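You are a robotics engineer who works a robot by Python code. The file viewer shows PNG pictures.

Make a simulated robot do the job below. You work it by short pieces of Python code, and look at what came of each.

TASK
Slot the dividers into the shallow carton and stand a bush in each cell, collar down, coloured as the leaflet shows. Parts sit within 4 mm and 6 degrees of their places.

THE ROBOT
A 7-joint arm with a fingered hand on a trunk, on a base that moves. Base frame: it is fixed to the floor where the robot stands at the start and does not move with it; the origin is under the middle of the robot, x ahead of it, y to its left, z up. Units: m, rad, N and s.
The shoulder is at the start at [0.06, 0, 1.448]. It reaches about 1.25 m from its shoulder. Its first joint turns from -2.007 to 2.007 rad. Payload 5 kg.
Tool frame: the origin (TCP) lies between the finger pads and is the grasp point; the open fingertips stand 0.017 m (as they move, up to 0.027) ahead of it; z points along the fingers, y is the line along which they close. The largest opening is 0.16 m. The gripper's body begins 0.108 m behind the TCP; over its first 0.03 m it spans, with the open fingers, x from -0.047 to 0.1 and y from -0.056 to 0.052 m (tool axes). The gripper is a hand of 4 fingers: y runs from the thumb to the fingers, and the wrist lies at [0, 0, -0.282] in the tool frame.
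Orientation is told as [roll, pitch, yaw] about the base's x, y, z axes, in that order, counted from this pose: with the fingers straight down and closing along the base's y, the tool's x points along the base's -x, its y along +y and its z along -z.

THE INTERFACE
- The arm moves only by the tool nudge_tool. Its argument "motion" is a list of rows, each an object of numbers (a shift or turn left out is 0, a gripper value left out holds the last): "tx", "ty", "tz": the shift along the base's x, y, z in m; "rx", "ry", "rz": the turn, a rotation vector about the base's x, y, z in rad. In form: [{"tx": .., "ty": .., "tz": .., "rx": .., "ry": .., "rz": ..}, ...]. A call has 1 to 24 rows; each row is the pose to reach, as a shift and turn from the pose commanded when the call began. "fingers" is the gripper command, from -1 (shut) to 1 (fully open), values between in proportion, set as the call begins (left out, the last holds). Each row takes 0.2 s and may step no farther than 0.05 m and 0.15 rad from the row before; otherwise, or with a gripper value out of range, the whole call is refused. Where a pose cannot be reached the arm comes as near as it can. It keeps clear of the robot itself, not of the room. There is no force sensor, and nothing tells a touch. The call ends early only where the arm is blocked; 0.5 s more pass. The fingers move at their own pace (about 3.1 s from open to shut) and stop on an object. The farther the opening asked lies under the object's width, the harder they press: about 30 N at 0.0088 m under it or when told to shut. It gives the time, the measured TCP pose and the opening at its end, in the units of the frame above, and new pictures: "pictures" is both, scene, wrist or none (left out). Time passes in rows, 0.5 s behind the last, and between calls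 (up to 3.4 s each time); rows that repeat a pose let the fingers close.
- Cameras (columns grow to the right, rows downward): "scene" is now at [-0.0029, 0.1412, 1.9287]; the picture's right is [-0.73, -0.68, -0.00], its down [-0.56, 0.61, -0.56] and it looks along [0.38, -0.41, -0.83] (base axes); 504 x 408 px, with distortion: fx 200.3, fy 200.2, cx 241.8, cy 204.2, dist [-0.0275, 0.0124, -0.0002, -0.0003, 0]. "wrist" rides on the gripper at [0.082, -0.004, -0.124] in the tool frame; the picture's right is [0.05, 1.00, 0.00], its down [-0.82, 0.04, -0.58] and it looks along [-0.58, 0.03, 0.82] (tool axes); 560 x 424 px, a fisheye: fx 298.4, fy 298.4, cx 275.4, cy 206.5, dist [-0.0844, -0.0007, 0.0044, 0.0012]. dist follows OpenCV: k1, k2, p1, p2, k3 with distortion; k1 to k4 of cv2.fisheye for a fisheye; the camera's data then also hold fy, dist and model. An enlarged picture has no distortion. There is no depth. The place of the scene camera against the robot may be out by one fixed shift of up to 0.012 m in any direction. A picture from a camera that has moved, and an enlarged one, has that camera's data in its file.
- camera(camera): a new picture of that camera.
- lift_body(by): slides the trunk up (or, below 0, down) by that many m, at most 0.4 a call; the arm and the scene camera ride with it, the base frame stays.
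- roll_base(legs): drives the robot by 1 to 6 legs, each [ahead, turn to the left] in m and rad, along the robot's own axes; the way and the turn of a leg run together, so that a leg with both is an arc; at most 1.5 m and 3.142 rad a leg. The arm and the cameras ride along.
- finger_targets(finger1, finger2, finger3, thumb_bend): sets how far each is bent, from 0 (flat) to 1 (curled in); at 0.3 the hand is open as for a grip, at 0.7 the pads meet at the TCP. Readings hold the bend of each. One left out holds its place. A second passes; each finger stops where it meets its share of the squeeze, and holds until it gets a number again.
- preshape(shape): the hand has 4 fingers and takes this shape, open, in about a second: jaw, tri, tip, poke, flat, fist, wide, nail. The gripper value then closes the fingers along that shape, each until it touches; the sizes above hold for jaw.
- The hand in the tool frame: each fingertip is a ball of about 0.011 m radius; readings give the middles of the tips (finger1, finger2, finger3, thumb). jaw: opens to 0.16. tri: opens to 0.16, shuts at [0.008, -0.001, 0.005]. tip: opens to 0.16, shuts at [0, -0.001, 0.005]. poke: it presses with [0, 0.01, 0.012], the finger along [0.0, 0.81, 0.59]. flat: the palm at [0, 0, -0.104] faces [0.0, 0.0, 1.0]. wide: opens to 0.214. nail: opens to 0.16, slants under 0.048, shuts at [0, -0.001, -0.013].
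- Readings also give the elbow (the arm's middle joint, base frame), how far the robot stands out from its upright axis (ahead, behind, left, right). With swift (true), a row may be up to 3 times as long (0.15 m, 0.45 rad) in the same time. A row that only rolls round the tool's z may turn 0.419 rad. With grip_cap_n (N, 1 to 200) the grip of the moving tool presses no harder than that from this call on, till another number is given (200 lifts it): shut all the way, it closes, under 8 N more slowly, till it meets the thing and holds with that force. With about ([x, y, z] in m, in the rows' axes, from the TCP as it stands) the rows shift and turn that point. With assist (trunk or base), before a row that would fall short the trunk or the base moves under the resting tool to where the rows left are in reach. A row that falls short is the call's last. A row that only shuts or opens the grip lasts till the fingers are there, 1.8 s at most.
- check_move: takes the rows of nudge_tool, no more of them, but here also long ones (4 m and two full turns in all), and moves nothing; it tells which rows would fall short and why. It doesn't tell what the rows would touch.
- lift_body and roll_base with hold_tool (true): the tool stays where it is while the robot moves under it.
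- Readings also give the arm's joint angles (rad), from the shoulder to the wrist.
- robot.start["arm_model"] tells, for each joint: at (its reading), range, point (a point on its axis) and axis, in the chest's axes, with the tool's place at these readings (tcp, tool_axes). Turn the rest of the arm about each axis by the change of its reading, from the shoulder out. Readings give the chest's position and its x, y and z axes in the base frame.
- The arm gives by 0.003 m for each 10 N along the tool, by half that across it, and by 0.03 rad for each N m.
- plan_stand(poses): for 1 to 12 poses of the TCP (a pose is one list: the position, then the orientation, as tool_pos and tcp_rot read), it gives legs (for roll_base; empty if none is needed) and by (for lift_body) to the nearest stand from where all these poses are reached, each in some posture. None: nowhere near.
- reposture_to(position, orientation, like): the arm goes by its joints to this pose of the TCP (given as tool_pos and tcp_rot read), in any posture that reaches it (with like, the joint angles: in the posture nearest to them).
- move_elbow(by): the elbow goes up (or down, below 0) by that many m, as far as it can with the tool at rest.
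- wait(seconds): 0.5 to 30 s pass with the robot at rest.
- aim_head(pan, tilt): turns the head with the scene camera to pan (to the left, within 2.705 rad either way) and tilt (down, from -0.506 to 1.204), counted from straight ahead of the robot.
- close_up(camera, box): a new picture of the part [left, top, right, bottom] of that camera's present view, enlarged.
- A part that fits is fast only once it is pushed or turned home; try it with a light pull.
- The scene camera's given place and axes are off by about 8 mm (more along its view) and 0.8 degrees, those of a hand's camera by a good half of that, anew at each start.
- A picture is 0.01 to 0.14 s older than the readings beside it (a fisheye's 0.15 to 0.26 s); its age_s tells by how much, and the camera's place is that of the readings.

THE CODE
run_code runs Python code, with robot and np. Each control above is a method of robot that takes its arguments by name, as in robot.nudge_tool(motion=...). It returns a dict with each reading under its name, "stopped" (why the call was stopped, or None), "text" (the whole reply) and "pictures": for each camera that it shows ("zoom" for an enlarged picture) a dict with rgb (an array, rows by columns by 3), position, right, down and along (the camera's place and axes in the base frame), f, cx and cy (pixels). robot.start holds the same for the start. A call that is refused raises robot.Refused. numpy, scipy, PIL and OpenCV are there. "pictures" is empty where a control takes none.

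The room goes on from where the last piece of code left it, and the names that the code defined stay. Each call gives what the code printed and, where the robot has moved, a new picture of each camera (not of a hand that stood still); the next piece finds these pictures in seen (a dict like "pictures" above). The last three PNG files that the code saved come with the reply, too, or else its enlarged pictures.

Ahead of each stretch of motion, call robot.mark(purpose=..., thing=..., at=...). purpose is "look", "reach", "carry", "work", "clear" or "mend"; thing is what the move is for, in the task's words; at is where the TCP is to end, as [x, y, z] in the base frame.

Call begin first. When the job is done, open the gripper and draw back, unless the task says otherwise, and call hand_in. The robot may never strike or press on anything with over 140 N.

Request:
begin()

```text
The code runs in /workdir/runs/start0.
time: 0.0
tool_pos: [0.1429, -0.7084, 1.0701]
tcp_rot: [0.0, 0.0, 0.001]
opening: 0.1599
shape: jaw
bend: [0.3, 0.3, 0.3, 0.3]
fingertips: [[0.0296, 0.09, 0.0067], [-0.0007, 0.0904, 0.0069], [-0.0302, 0.0903, 0.0073], [0.0003, -0.0917, 0.0036]]
joint angles: [1.164, 0.972, -0.415, 1.641, 0.579, 0.654, 2.826]
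elbow: [0.2157, -0.4052, 1.6955]
trunk travel left (down, up): [-0.803, 0.187]
robot x, y, heading: [0.0035, -0.0015, 0.003]
stands out: [0.31, 0.31, 0.35, 0.816]
chest position: [-0.0005, -0.0007, 1.448]
chest axes: [[1.0, 0.0, 0.0], [0.0, 1.0, 0.0002], [0.0, -0.0002, 1.0]]
head pan, tilt: [-0.824, 0.974]
at 0 s; pictures: scene, wrist
```

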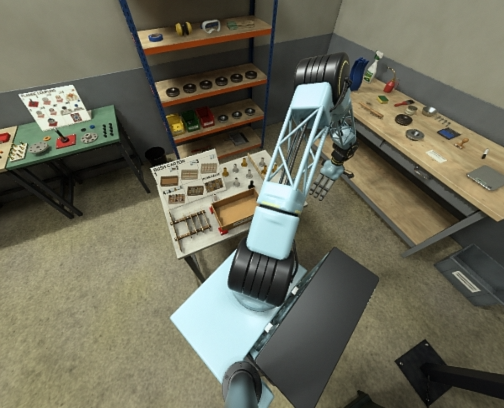

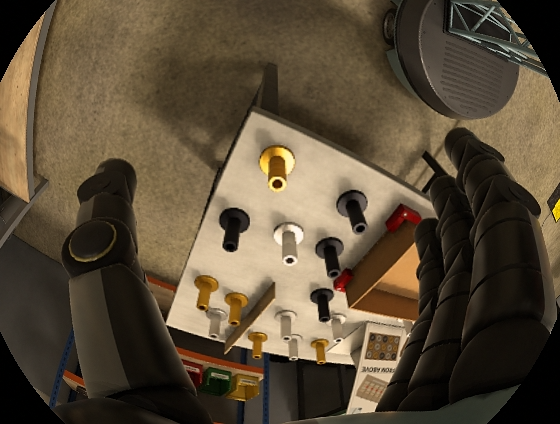

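```python
import json
print({k:(v if k not in('pictures',) else None) for k,v in robot.start.items()})
for k,p in robot.start['pictures'].items():
    print(k,{a:b for a,b in p.items() if a!='rgb'})
r=robot.close_up(camera='scene',box=[140,135,290,265])
print(r['text'])
print({a:b for a,b in r['pictures']['zoom'].items() if a!='rgb'}, r['pictures']['zoom']['rgb'].shape)
r=robot.close_up(camera='scene',box=[148,145,232,215])
r=robot.close_up(camera='scene',box=[160,190,244,260])
```

```text
{'stopped': None, 'text': 'time: 0.0\ntool_pos: [0.1429, -0.7084, 1.0701]\ntcp_rot: [0.0, 0.0, 0.001]\nopening: 0.1599\nshape: jaw\nbend: [0.3, 0.3, 0.3, 0.3]\nfingertips: [[0.0296, 0.09, 0.0067], [-0.0007, 0.0904, 0.0069], [-0.0302, 0.0903, 0.0073], [0.0003, -0.0917, 0.0036]]\njoint angles: [1.164, 0.972, -0.415, 1.641, 0.579, 0.654, 2.826]\nelbow: [0.2157, -0.4052, 1.6955]\ntrunk travel left (down, up): [-0.803, 0.187]\nrobot x, y, heading: [0.0035, -0.0015, 0.003]\nstands out: [0.31, 0.31, 0.35, 0.816]\nchest position: [-0.0005, -0.0007, 1.448]\nchest axes: [[1.0, 0.0, 0.0], [0.0, 1.0, 0.0002], [0.0, -0.0002, 1.0]]\nhead pan, tilt: [-0.824, 0.974]', 'time': 0.0, 'tool_pos': [0.1429, -0.7084, 1.0701], 'tcp_rot': [0.0, 0.0, 0.001], 'opening': 0.1599, 'shape': 'jaw', 'bend': [0.3, 0.3, 0.3, 0.3], 'fingertips': [[0.0296, 0.09, 0.0067], [-0.0007, 0.0904, 0.0069], [-0.0302, 0.0903, 0.0073], [0.0003, -0.0917, 0.0036]], 'joint angles': [1.164, 0.972, -0.415, 1.641, 0.579, 0.654, 2.826], 'elbow': [0.2157, -0.4052, 1.6955], 'trunk travel left (down, up)': [-0.803, 0.187], 'robot x, y, heading': [0.0035, -0.0015, 0.003], 'stands out': [0.31, 0.31, 0.35, 0.816], 'chest position': [-0.0005, -0.0007, 1.448], 'chest axes': [[1.0, 0.0, 0.0], [0.0, 1.0, 0.0002], [0.0, -0.0002, 1.0]], 'head pan, tilt':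 [-0.824, 0.974], 'pictures': None, 'arm_model': {'at': [1.16466, 0.97285, -0.41486, 1.64026, 0.5798, 0.65397, 2.82551], 'range': [[-1.95477, 1.95477], [-0.31416, 2.70526], [-2.56563, 2.56563], [0.03491, 2.56563], [-2.86234, 2.86234], [-2.00713, 2.00713], [-3.00197, 3.00197]], 'point': [[0.06, 0.0003, -0.0999], [0.06, 0.0004, 0.0001], [0.1089, -0.1133, 0.0844], [0.2158, -0.4059, 0.2485], [0.2015, -0.5258, 0.1535], [0.1423, -0.7071, -0.0951], [0.1423, -0.7071, -0.1651]], 'axis': [[0.0, -0.0002, -1.0], [0.9186, 0.3951, -0.0001], [0.3265, -0.7591, 0.5631], [0.9304, 0.1531, -0.3332], [-0.189, -0.5784, -0.7935], [0.9504, -0.3109, 0.0003], [0.0002, -0.0004, -1.0]], 'slides': [False, False, False, False, False, False, False], 'tcp': [0.1423, -0.7072, -0.3769], 'tool_axes': [[-1.0, 0.0001, -0.0002], [0.0001, 1.0, -0.0004], [0.0002, -0.0004, -1.0]]}}
scene {'position': array([-0.0029,  0.1412,  1.9287]), 'right': array([-7.334e-01, -6.798e-01, -1.000e-04]), 'down': array([-0.5623,  0.6067, -0.562 ]), 'along': array([ 0.3821, -0.4121, -0.8271]), 'f': 200.3, 'cx': 241.8, 'cy': 204.2, 'fy': 200.2, 'dist': array([-0.0275,  0.0124, -0.0002, -0.0003,  0.    ]), 'model': 'radial', 'age_s': 0.049}
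wrist {'position': array([ 0.0617, -0.7123,  1.1948]), 'right': array([-5.270e-02,  9.986e-01,  8.000e-04]), 'down': array([0.8152, 0.0425, 0.5776]), 'along': array([ 0.5767,  0.0311, -0.8163]), 'f': 298.4, 'cx': 275.4, 'cy': 206.5, 'fy': 298.4, 'dist': array([-0.0844, -0.0007,  0.0044,  0.0012]), 'model': 'fisheye', 'age_s': 0.201}
3.11 times; it has an f, cx and cy of its own
{'position': array([-0.0029,  0.1412,  1.9287]), 'right': array([-7.334e-01, -6.798e-01, -1.000e-04]), 'down': array([-0.5623,  0.6067, -0.562 ]), 'along': array([ 0.3821, -0.4121, -0.8271]), 'f': 623.6, 'cx': 336.4, 'cy': 217.1, 'age_s': 0.049} (408, 504, 3)
at 0 s; pictures: 002_zoom.png, 003_zoom.png, 004_zoom.png
```

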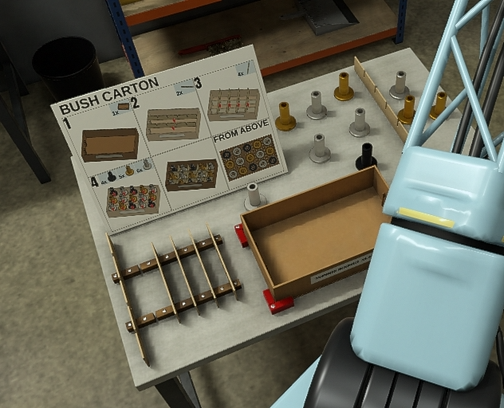

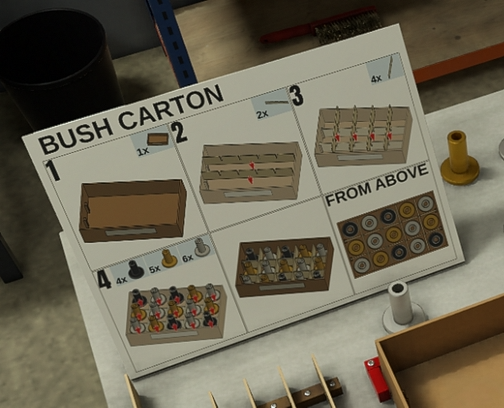

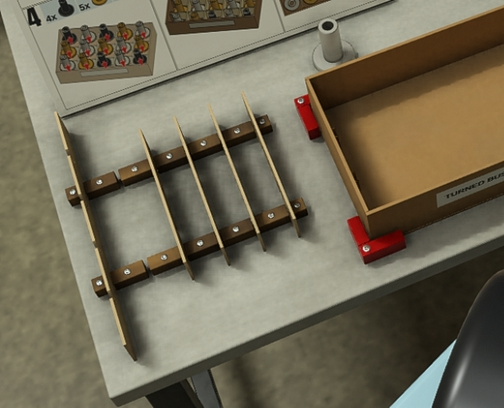

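```python
from PIL import Image
import cv2
def save(p,name,scale=2):
    im=Image.fromarray(p['rgb']); im=im.resize((im.width*scale,im.height*scale),Image.LANCZOS); im.save(name)
Z={}
Z['top']=robot.close_up(camera='scene',box=[196,168,230,196])['pictures']['zoom']; save(Z['top'],'a.png')
Z['l2']=robot.close_up(camera='scene',box=[172,152,222,185])['pictures']['zoom']; save(Z['l2'],'b.png')
Z['bush']=robot.close_up(camera='scene',box=[215,140,285,200])['pictures']['zoom']; save(Z['bush'],'c.png')
```

```text
at 0 s; pictures: a.png, b.png, c.png
```

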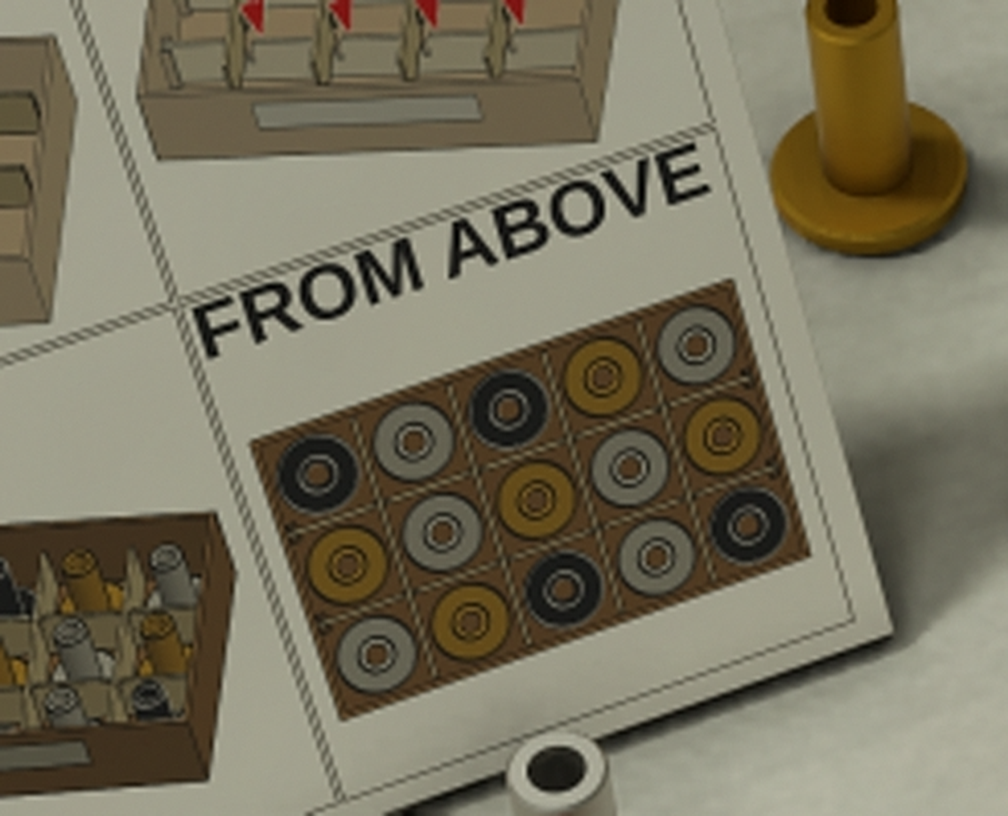

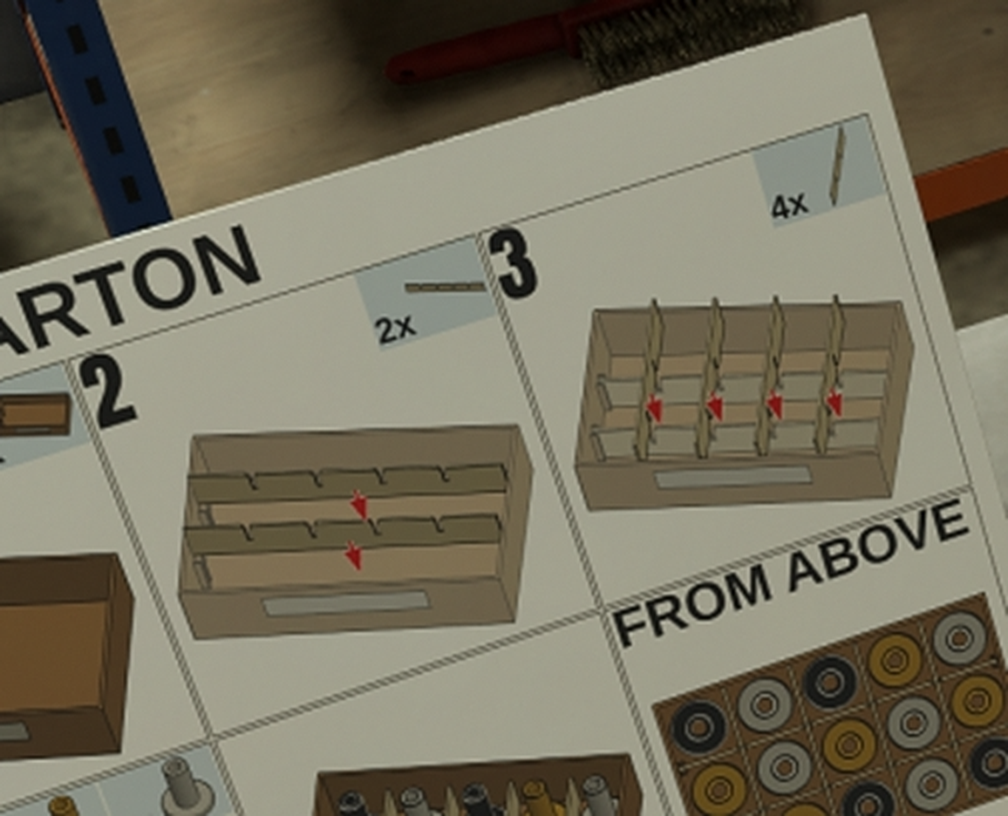

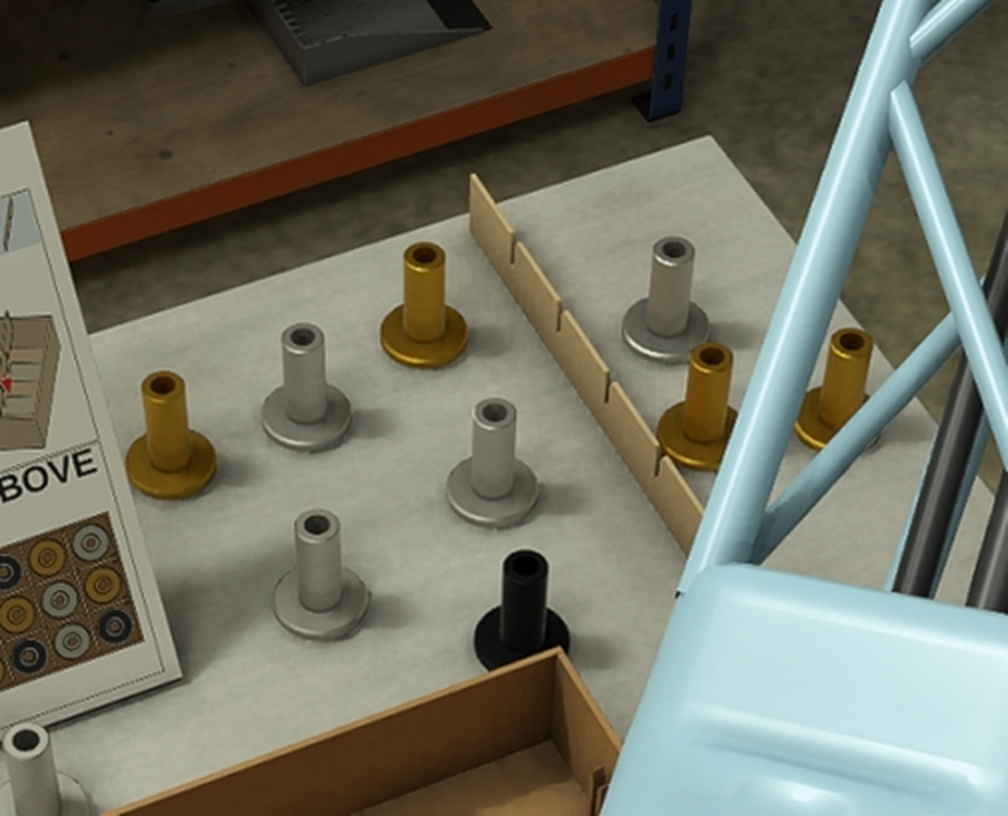

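```python
Z['w1']=robot.close_up(camera='wrist',box=[165,230,365,380])['pictures']['zoom']; save(Z['w1'],'a.png')
Z['w2']=robot.close_up(camera='wrist',box=[200,100,440,290])['pictures']['zoom']; save(Z['w2'],'b.png')
Z['rack']=robot.close_up(camera='scene',box=[163,200,223,256])['pictures']['zoom']; save(Z['rack'],'c.png')
for k in ['w1','w2','rack']: print({a:b for a,b in Z[k].items() if a!='rgb'},Z[k]['rgb'].shape)
```

```text
{'position': array([ 0.0617, -0.7123,  1.1948]), 'right': array([-5.270e-02,  9.986e-01,  8.000e-04]), 'down': array([0.8152, 0.0425, 0.5776]), 'along': array([ 0.5767,  0.0311, -0.8163]), 'f': 664.6, 'cx': 312.9, 'cy': 7.4, 'age_s': 0.201} (560, 560, 3)
{'position': array([ 0.0617, -0.7123,  1.1948]), 'right': array([-5.270e-02,  9.986e-01,  8.000e-04]), 'down': array([0.8152, 0.0425, 0.5776]), 'along': array([ 0.5767,  0.0311, -0.8163]), 'f': 583.7, 'cx': 160.4, 'cy': 310.5, 'age_s': 0.201} (560, 560, 3)
{'position': array([-0.0029,  0.1412,  1.9287]), 'right': array([-7.334e-01, -6.798e-01, -1.000e-04]), 'down': array([-0.5623,  0.6067, -0.562 ]), 'along': array([ 0.3821, -0.4121, -0.8271]), 'f': 1450.8, 'cx': 607.1, 'cy': 30.6, 'age_s': 0.049} (408, 504, 3)
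at 0 s; pictures: a.png, b.png, c.png
```

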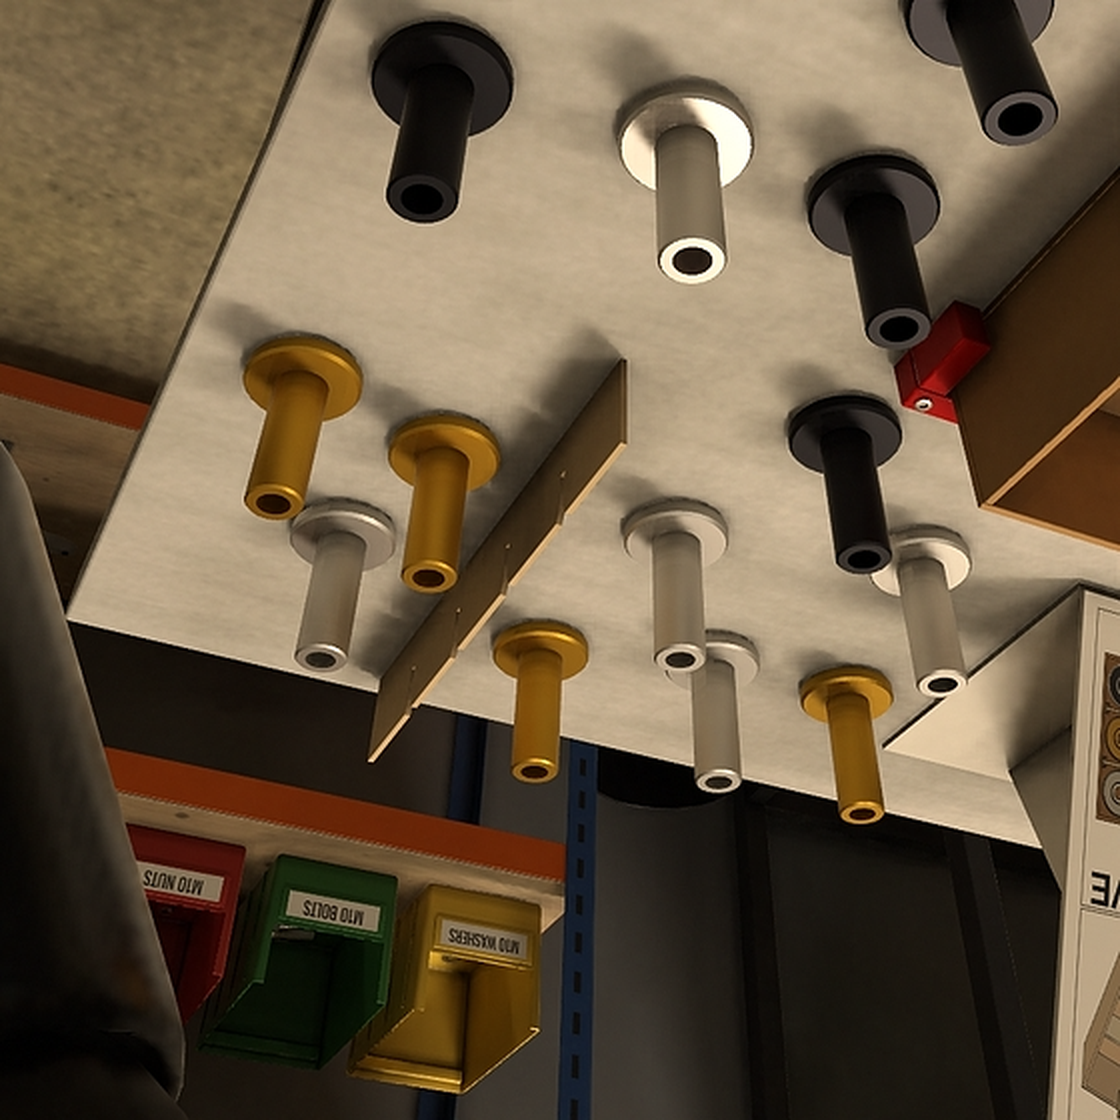

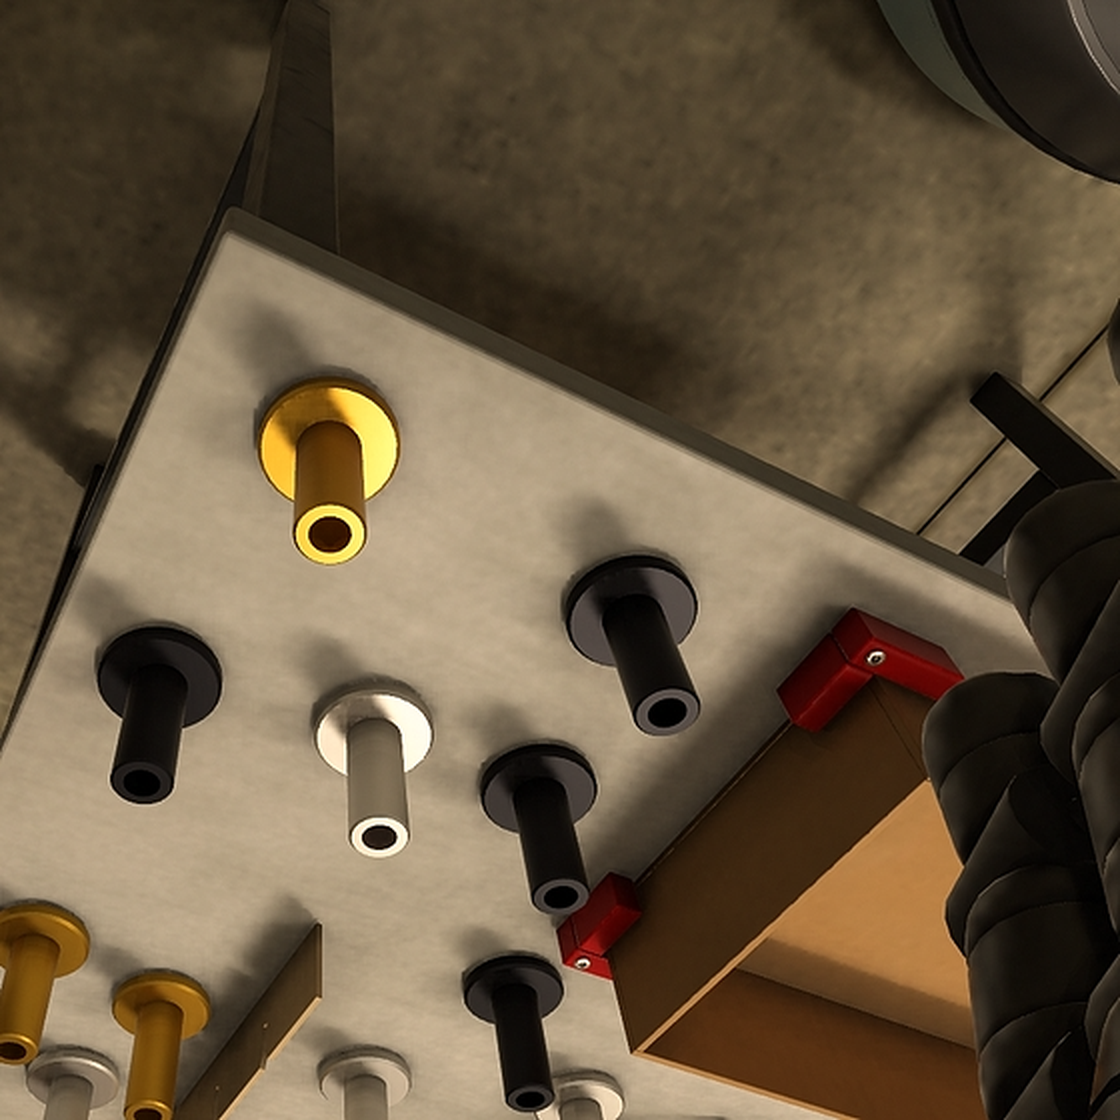

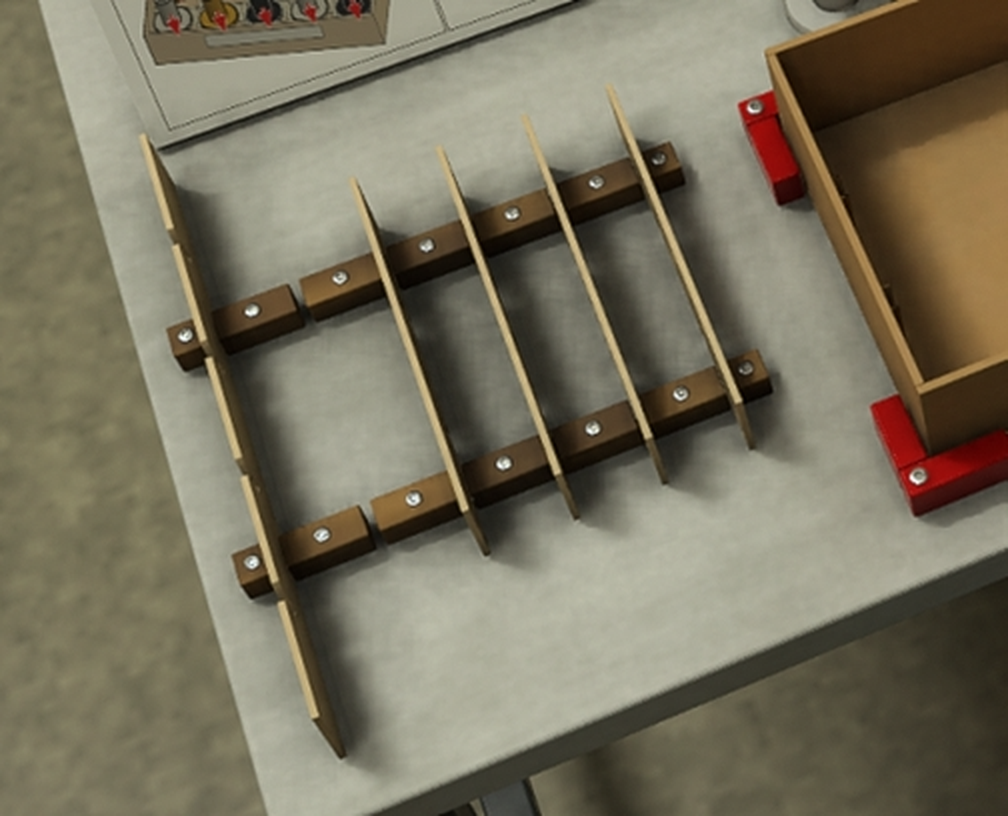

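```python
def ray(p,u,v,s=2):
    u=(u+0.5)/s-0.5; v=(v+0.5)/s-0.5
    x=(u-p['cx'])/p['f']; y=(v-p['cy'])/p.get('fy',p['f'])
    if 'dist' in p:
        K=np.array([[p['f'],0,p['cx']],[0,p['fy'],p['cy']],[0,0,1.]])
        pt=np.array([[[u,v]]],float)
        if p['model']=='fisheye': x,y=cv2.fisheye.undistortPoints(pt,K,np.array(p['dist'],float))[0,0]
        else: x,y=cv2.undistortPoints(pt,K,np.array(p['dist'],float))[0,0]
    d=np.array(p['along'])+x*np.array(p['right'])+y*np.array(p['down'])
    return np.array(p['position'],float),d/np.linalg.norm(d)
def tri(rays):
    A=np.zeros((3,3));b=np.zeros(3)
    for o,d in rays:
        M=np.eye(3)-np.outer(d,d);A+=M;b+=M@o
    X=np.linalg.solve(A,b)
    return X,[float(np.linalg.norm(np.cross(X-o,d))) for o,d in rays]
def onz(p,u,v,z,s=2):
    o,d=ray(p,u,v,s); return o+d*(z-o[2])/d[2]
def proj(p,X,s=2):
    X=np.atleast_2d(X)-np.array(p['position'])
    c=np.stack([X@p['right'],X@p['down'],X@p['along']],1)
    if 'dist' in p:
        K=np.array([[p['f'],0,p['cx']],[0,p['fy'],p['cy']],[0,0,1.]])
        if p['model']=='fisheye': uv=cv2.fisheye.projectPoints(c[None],np.zeros(3),np.zeros(3),K,np.array(p['dist'],float))[0][0]
        else: uv=cv2.projectPoints(c,np.zeros(3),np.zeros(3),K,np.array(p['dist'],float))[0][:,0]
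    else: uv=c[:,:2]/c[:,2:]*p['f']+[p['cx'],p['cy']]
    return (uv+0.5)*s-0.5
np.set_printoptions(precision=4,suppress=True,linewidth=150)
sb=dict(A=(164,382),B=(302,336),C=(425,254),D=(494,411),E=(317,524),F=(525,565),G=(674,249),H=(711,356),I=(851,342),J=(26,739))
w1=dict(A=(861,812),B=(717,781),C=(535,770),D=(680,658),E=(941,683),F=(863,558),G=(321,659),H=(429,578),I=(273,502),K=(423,198),L=(692,260),M=(898,327),N=(1019,118))
w2=dict(O=(330,534),N=(667,712),K=(142,782),L=(379,836),M=(560,896),F=(534,1098))
for k in sb:
    if k in w1: print(k,*tri([ray(Z['bush'],*sb[k]),ray(Z['w1'],*w1[k])]))
print('table corner',*tri([ray(Z['bush'],710,137),ray(Z['w1'],67,618)]))
print('div far top',*tri([ray(Z['bush'],473,175),ray(Z['w1'],372,761)]))
print('div far bot',*tri([ray(Z['bush'],471,232),ray(Z['w1'],379,682)]))
print('carton corner',*tri([ray(Z['bush'],559,650),ray(Z['w1'],982,507)]))
```

```text
A [ 0.8035 -0.5464  0.8617] [0.0033882739978380646, 0.003388273997838061]
B [ 0.7746 -0.6249  0.8602] [0.0044716579742075015, 0.0044716579742076655]
C [ 0.7682 -0.7187  0.8603] [0.004315982765808293, 0.00431598276580832]
D [ 0.6586 -0.6534  0.8605] [0.0036605693242563278, 0.0036605693242563494]
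E [ 0.672  -0.5288  0.8619] [0.003481288684766725, 0.0034812886847668868]
F [ 0.5739 -0.5815  0.8614] [0.003165054891354484, 0.003165054891354572]
G [ 0.6683 -0.8191  0.8594] [0.004894730910939703, 0.004894730910939486]
H [ 0.5998 -0.7672  0.8595] [0.004557898055854064, 0.004557898055854224]
I [ 0.5511 -0.8302  0.8573] [0.004746939017997145, 0.004746939017997143]
table corner [ 0.7591 -0.9752  0.7903] [0.005982628853466456, 0.005982628853466274]
div far top [ 0.8091 -0.8066  0.8378] [0.005266478843593267, 0.00526647884359345]
div far bot [ 0.8111 -0.8089  0.7924] [0.00661156729860481, 0.0066115672986052235]
carton corner [ 0.5191 -0.5437  0.8725] [0.003339088594154778, 0.003339088594154484]
at 0 s; pictures: none, as the robot has not moved
```

```python
for k in w1: print(k,onz(Z['w1'],*w1[k],0.86))
for k in w2: print(k,onz(Z['w2'],*w2[k],0.86))
print('J',onz(Z['bush'],*sb['J'],0.86))
print('free div near top',onz(Z['w1'],625,441,0.836),'bot',onz(Z['w1'],624,360,0.79))
print('free div far top',onz(Z['w1'],372,761,0.836),'bot',onz(Z['w1'],379,682,0.79))
R=Z['rack']
print('long',onz(R,144,137,0.836),onz(R,316,716,0.836),onz(R,343,756,0.79))
for a,b,c in [((355,180),(465,512),(487,553)),((441,148),(557,476),(575,518)),((526,116),(648,440),(665,483)),((611,87),(738,404),(752,447))]:
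    print('short',onz(R,*a,0.836),onz(R,*b,0.836),onz(R,*c,0.79))
print('carton',onz(R,769,52,0.872),onz(R,921,388,0.872),onz(Z['bush'],559,650,0.872))
print('table',onz(Z['w2'],229,232,0.79),onz(Z['w1'],67,618,0.79))
Z['cart']=robot.close_up(camera='scene',box=[204,178,264,240])['pictures']['zoom']; save(Z['cart'],'a.png')
Z['l1']=robot.close_up(camera='scene',box=[155,160,200,210])['pictures']['zoom']; save(Z['l1'],'b.png')
Z['w3']=robot.close_up(camera='wrist',box=[320,200,460,424])['pictures']['zoom']; save(Z['w3'],'c.png')
```

```text
A [ 0.814  -0.5464  0.86  ]
B [ 0.7837 -0.6266  0.86  ]
C [ 0.7768 -0.7215  0.86  ]
D [ 0.6657 -0.6549  0.86  ]
E [ 0.6815 -0.5284  0.86  ]
F [ 0.581  -0.5818  0.86  ]
G [ 0.6752 -0.8231  0.86  ]
H [ 0.6059 -0.7703  0.86  ]
I [ 0.5538 -0.8334  0.86  ]
K [ 0.3782 -0.7649  0.86  ]
L [ 0.4032 -0.6707  0.86  ]
M [ 0.4341 -0.5917  0.86  ]
N [ 0.3326 -0.5693  0.86  ]
O [ 0.2624 -0.6985  0.86  ]
N [ 0.3327 -0.569   0.86  ]
K [ 0.3783 -0.7652  0.86  ]
L [ 0.403  -0.6707  0.86  ]
M [ 0.4345 -0.5916  0.86  ]
F [ 0.5808 -0.5794  0.86  ]
J [ 0.678  -0.3277  0.86  ]
free div near top [ 0.5379 -0.6874  0.836 ] bot [ 0.5404 -0.6878  0.79  ]
free div far top [ 0.8225 -0.8115  0.836 ] bot [ 0.8267 -0.8148  0.79  ]
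long [ 0.8256 -0.0477  0.836 ] [0.5498 0.067  0.836 ] [0.5512 0.0669 0.79  ]
short [ 0.7382 -0.0978  0.836 ] [ 0.5759 -0.0289  0.836 ] [ 0.5784 -0.0303  0.79  ]
short [ 0.7235 -0.1344  0.836 ] [ 0.5608 -0.0652  0.836 ] [ 0.5635 -0.0663  0.79  ]
short [ 0.7089 -0.1711  0.836 ] [ 0.5457 -0.1018  0.836 ] [ 0.5477 -0.1034  0.79  ]
short [ 0.6929 -0.2073  0.836 ] [ 0.5307 -0.1387  0.836 ] [ 0.533  -0.1406  0.79  ]
carton [ 0.6331 -0.2554  0.872 ] [ 0.4637 -0.1853  0.872 ] [ 0.5162 -0.541   0.872 ]
table [ 0.1856 -0.7372  0.79  ] [ 0.7684 -0.9822  0.79  ]
at 0 s; pictures: a.png, b.png, c.png
```

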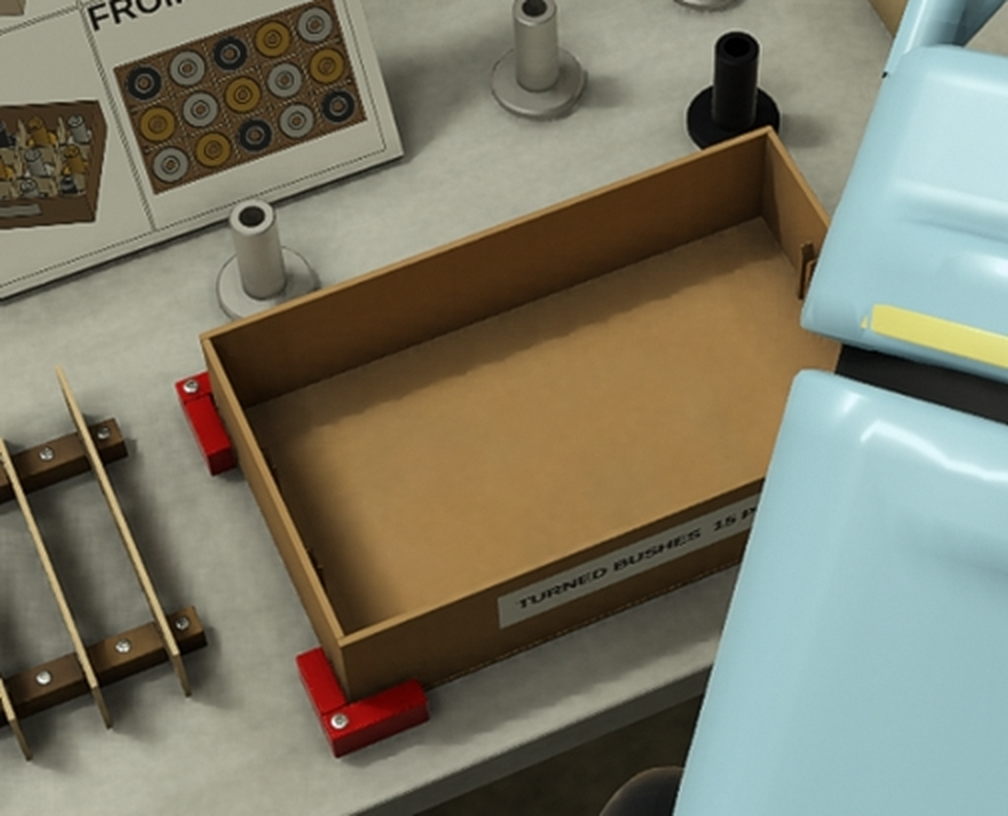

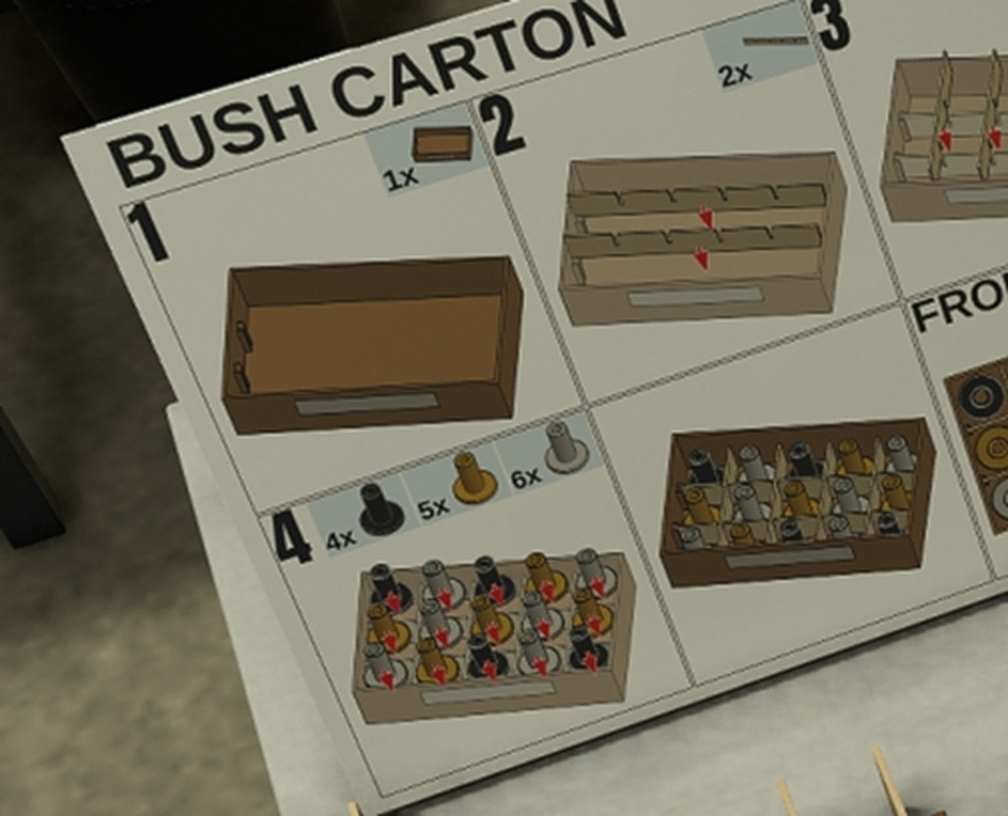

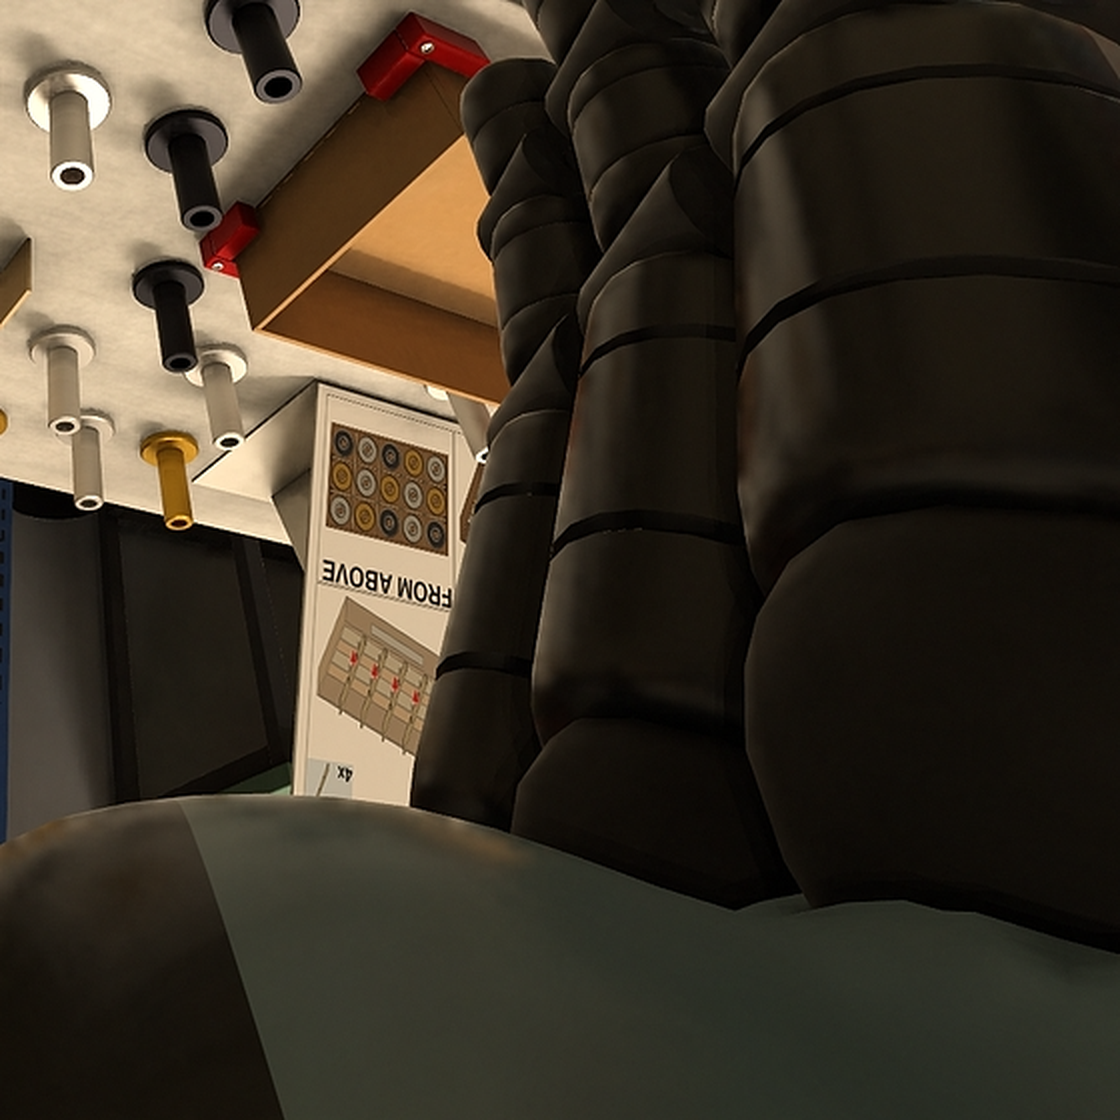

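```python
Z['h']=robot.close_up(camera='scene',box=[295,140,370,210])['pictures']['zoom']; save(Z['h'],'a.png')
Z['rib']=robot.close_up(camera='scene',box=[248,184,268,204])['pictures']['zoom']; save(Z['rib'],'b.png')
Z['cl']=robot.close_up(camera='scene',box=[204,200,238,238])['pictures']['zoom']; save(Z['cl'],'c.png')
help(robot)
```

```text
Help on Robot in module __main__ object:

class Robot(builtins.object)
 |  Methods defined here:
 |
 |  __getattr__(self, name)
 |
 |  __init__(self)
 |      Initialize self.  See help(type(self)) for accurate signature.
 |
 |  ----------------------------------------------------------------------
 |  Data descriptors defined here:
 |
 |  __dict__
 |      dictionary for instance variables
 |
 |  __weakref__
 |      list of weak references to the object
 |
 |  ----------------------------------------------------------------------
 |  Data and other attributes defined here:
 |
 |  Refused = <class '__main__.Refused'>
at 0 s; pictures: a.png, b.png, c.png
```

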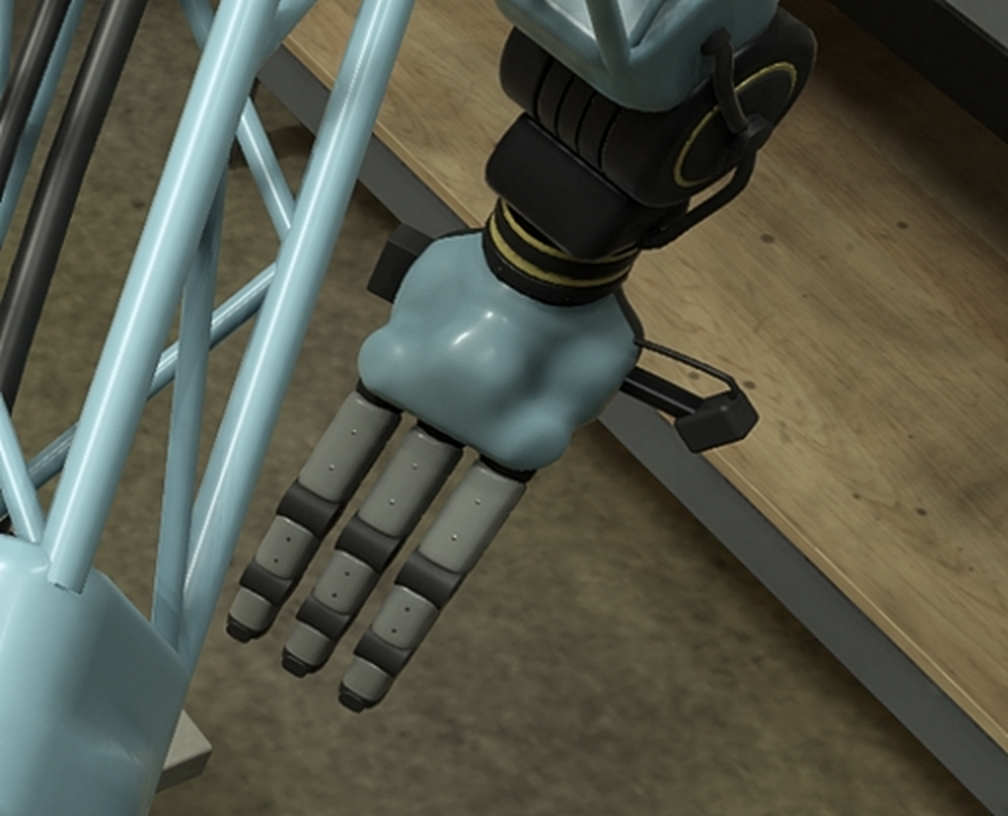

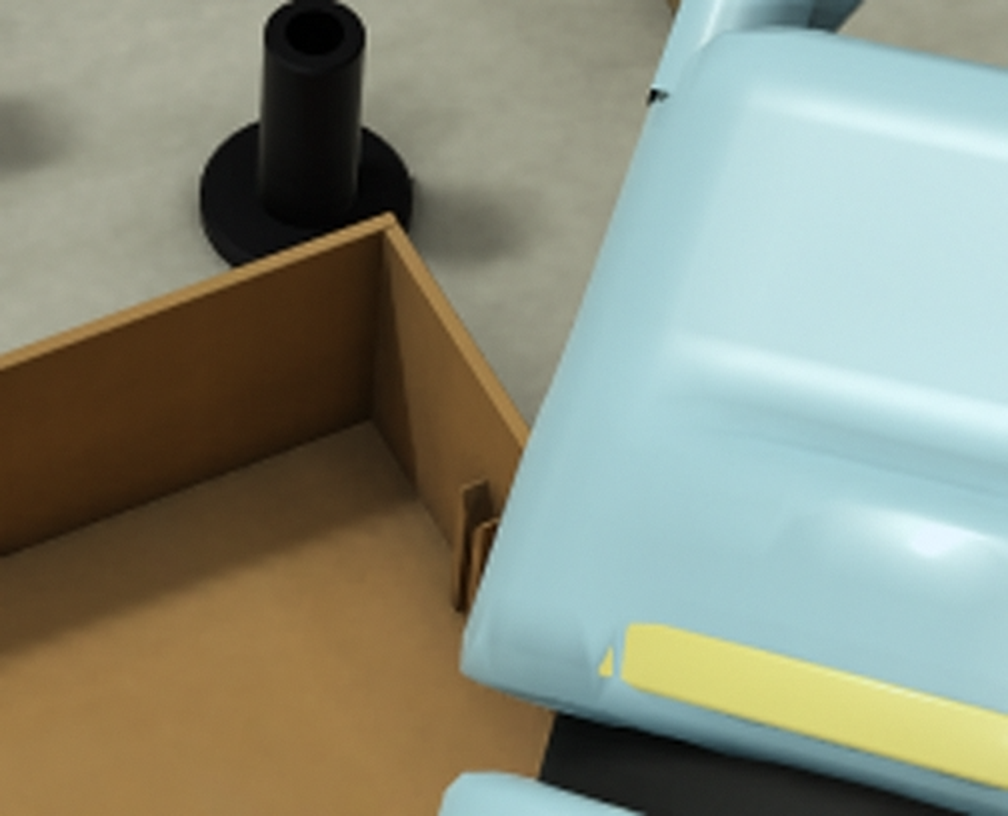

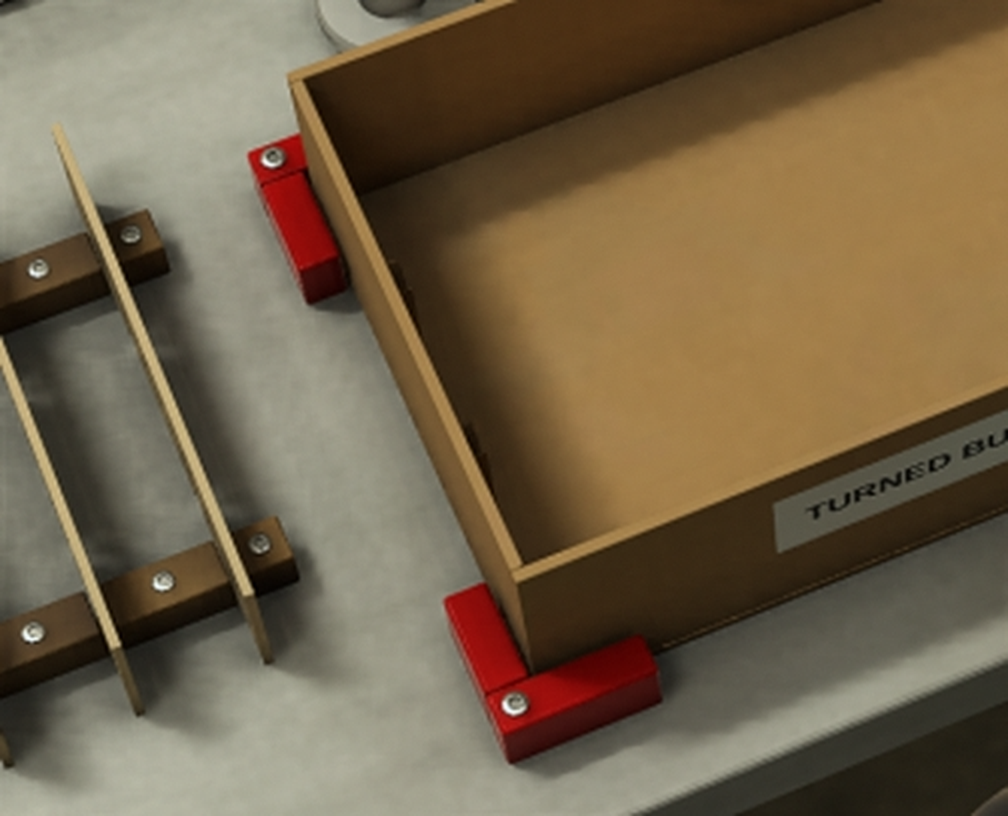

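```python
from scipy.spatial.transform import Rotation as Rot
R0=np.diag([-1.,1,-1])
def Rz(a): return Rot.from_rotvec([0,0,a]).as_matrix()
def Rread(r): return Rot.from_euler('xyz',r['tcp_rot']).as_matrix()   # turn from the reference pose
S=dict(p=np.array(robot.start['tool_pos']),R=Rread(robot.start),last=robot.start)
LOG=[]
def mkrows(way,step=0.04,astep=0.13,ease=True,p0=None,Rs=None):
    """way: list of (pos,R). smooth path through them -> rows"""
    p0=S['p'] if p0 is None else p0; Rs=S['R'] if Rs is None else Rs
    pts=[(np.array(p0,float),Rs)]+[(np.array(p,float),R) for p,R in way]
    P=[];Q=[]
    for (a,Ra),(b,Rb) in zip(pts[:-1],pts[1:]):
        rv=Rot.from_matrix(Rb@Ra.T).as_rotvec()
        for t in np.linspace(0,1,60,endpoint=False):
            P.append(a+(b-a)*t);Q.append(Rot.from_rotvec(rv*t).as_matrix()@Ra)
    P.append(pts[-1][0]);Q.append(pts[-1][1]);P=np.array(P)
    d=[0]+[max(np.linalg.norm(P[i+1]-P[i])/step,np.linalg.norm(Rot.from_matrix(Q[i+1]@Q[i].T).as_rotvec())/astep,1e-9) for i in range(len(P)-1)]
    c=np.cumsum(d);L=c[-1]
    if ease and L>1.5:
        n=int(np.ceil(L+1)); w=np.ones(n); w[0]=0.6; w[-1]=0.4
    else:
        n=max(1,int(np.ceil(L))); w=np.ones(n)
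    ts=np.cumsum(w)/w.sum()*L
    from scipy.spatial.transform import Slerp
    sl=Slerp(c,Rot.from_matrix(np.array(Q)))
    out=[]
    for t in ts:
        t=min(t,L)
        out.append((np.array([np.interp(t,c,P[:,k]) for k in range(3)]),sl(t).as_matrix()))
    return out
def torows(poses,p0=None,Rs=None):
    p0=S['p'] if p0 is None else p0; Rs=S['R'] if Rs is None else Rs
    rows=[]
    for p,R in poses:
        d=p-p0; rv=Rot.from_matrix(R@Rs.T).as_rotvec()
        rows.append(dict(tx=float(d[0]),ty=float(d[1]),tz=float(d[2]),rx=float(rv[0]),ry=float(rv[1]),rz=float(rv[2])))
    return rows
def show(r):
    print('t',r['time'],'pos',r['tool_pos'],'rot',r['tcp_rot'],'open',r['opening'],'stopped',r['stopped'])
    print('  err mm',(np.array(r['tool_pos'])-S['p'])*1000,'mrad',Rot.from_matrix(Rread(r)@S['R'].T).as_rotvec()*1000,'q',r['joint angles'],'chest',r['chest position'])
def run(poses,opening=None,quiet=False,**kw):
    r=None
    for i in range(0,len(poses),24):
        ch=poses[i:i+24]
        if opening is not None and i==0: kw2=dict(kw,fingers=float(np.clip(opening/0.08-1,-1,1)))
        else: kw2=dict(kw)
        r=robot.nudge_tool(motion=torows(ch),**kw2)
        S['p'],S['R']=ch[-1][0].copy(),ch[-1][1].copy(); S['last']=r; LOG.append(r)
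        if r['stopped']:
            print(r['text']); raise RuntimeError('stopped: %s'%r['stopped'])
    if not quiet: show(r)
    return r
def go(way,opening=None,step=0.04,astep=0.13,ease=True,**kw):
    return run(mkrows(way,step,astep,ease),opening,**kw)
th=np.radians(-22.9)
way=[((0.42,-0.70,1.02),Rz(1.2)),((0.68,-0.75,0.95),Rz(np.pi+th)),((0.68,-0.75,0.825),Rz(np.pi+th))]
print(robot.check_move(motion=torows([(np.array(p),R) for p,R in way]))['text'])
print(len(mkrows(way[:1])))
```

```text
would fall short: row 2, 3 (row 2: the arm is stretched; short by 0.037 m and 0.209 rad; no clear posture reaches the last pose from here; it does with the base 0.2 m ahead and 0.0 to the left and the trunk moved by -0.15; with assist the robot looks for a place from which the rows are in reach)
fingertips at the last pose, as now bent (base frame): [[0.672, -0.844, 0.818], [0.644, -0.832, 0.818], [0.617, -0.82, 0.818], [0.715, -0.664, 0.821]]
11
at 0 s; pictures: scene, wrist
```

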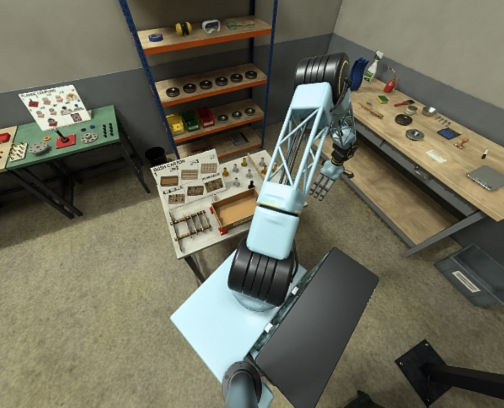

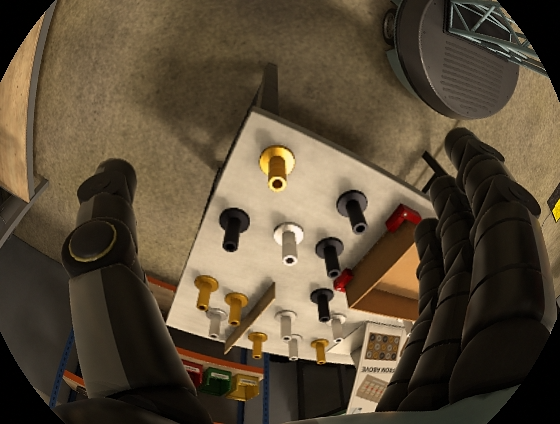

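```python
yw=float(np.pi+th)
poses=[[0.68,-0.75,0.825,0,0,yw],[0.68,-0.75,0.95,0,0,yw],[0.675,-0.823,0.85,0,0,yw],[0.777,-0.72,0.85,0,0,yw],[0.814,-0.546,0.85,0,0,yw],[0.688,0.01,0.825,0,0,yw],[0.2624,-0.6985,0.85,0,0,yw],[0.48,-0.23,0.85,0,0,yw],[0.39,-0.44,0.85,0,0,yw],[0.46,-0.36,0.825,0,0,yw-1.57],[0.777,-0.72,0.97,0,0,yw]]
r=robot.plan_stand(poses=poses);print(r['text'])
Z['base']=robot.close_up(camera='wrist',box=[360,0,560,200])['pictures']['zoom']; save(Z['base'],'a.png')
save(robot.close_up(camera='scene',box=[150,220,400,408])['pictures']['zoom'],'b.png')
```

```text
legs: [[0.0, -0.785], [0.3182, 0.0], [0.0, 0.785]]
by: 0.0
at 0 s; pictures: scene, wrist, a.png, b.png
```

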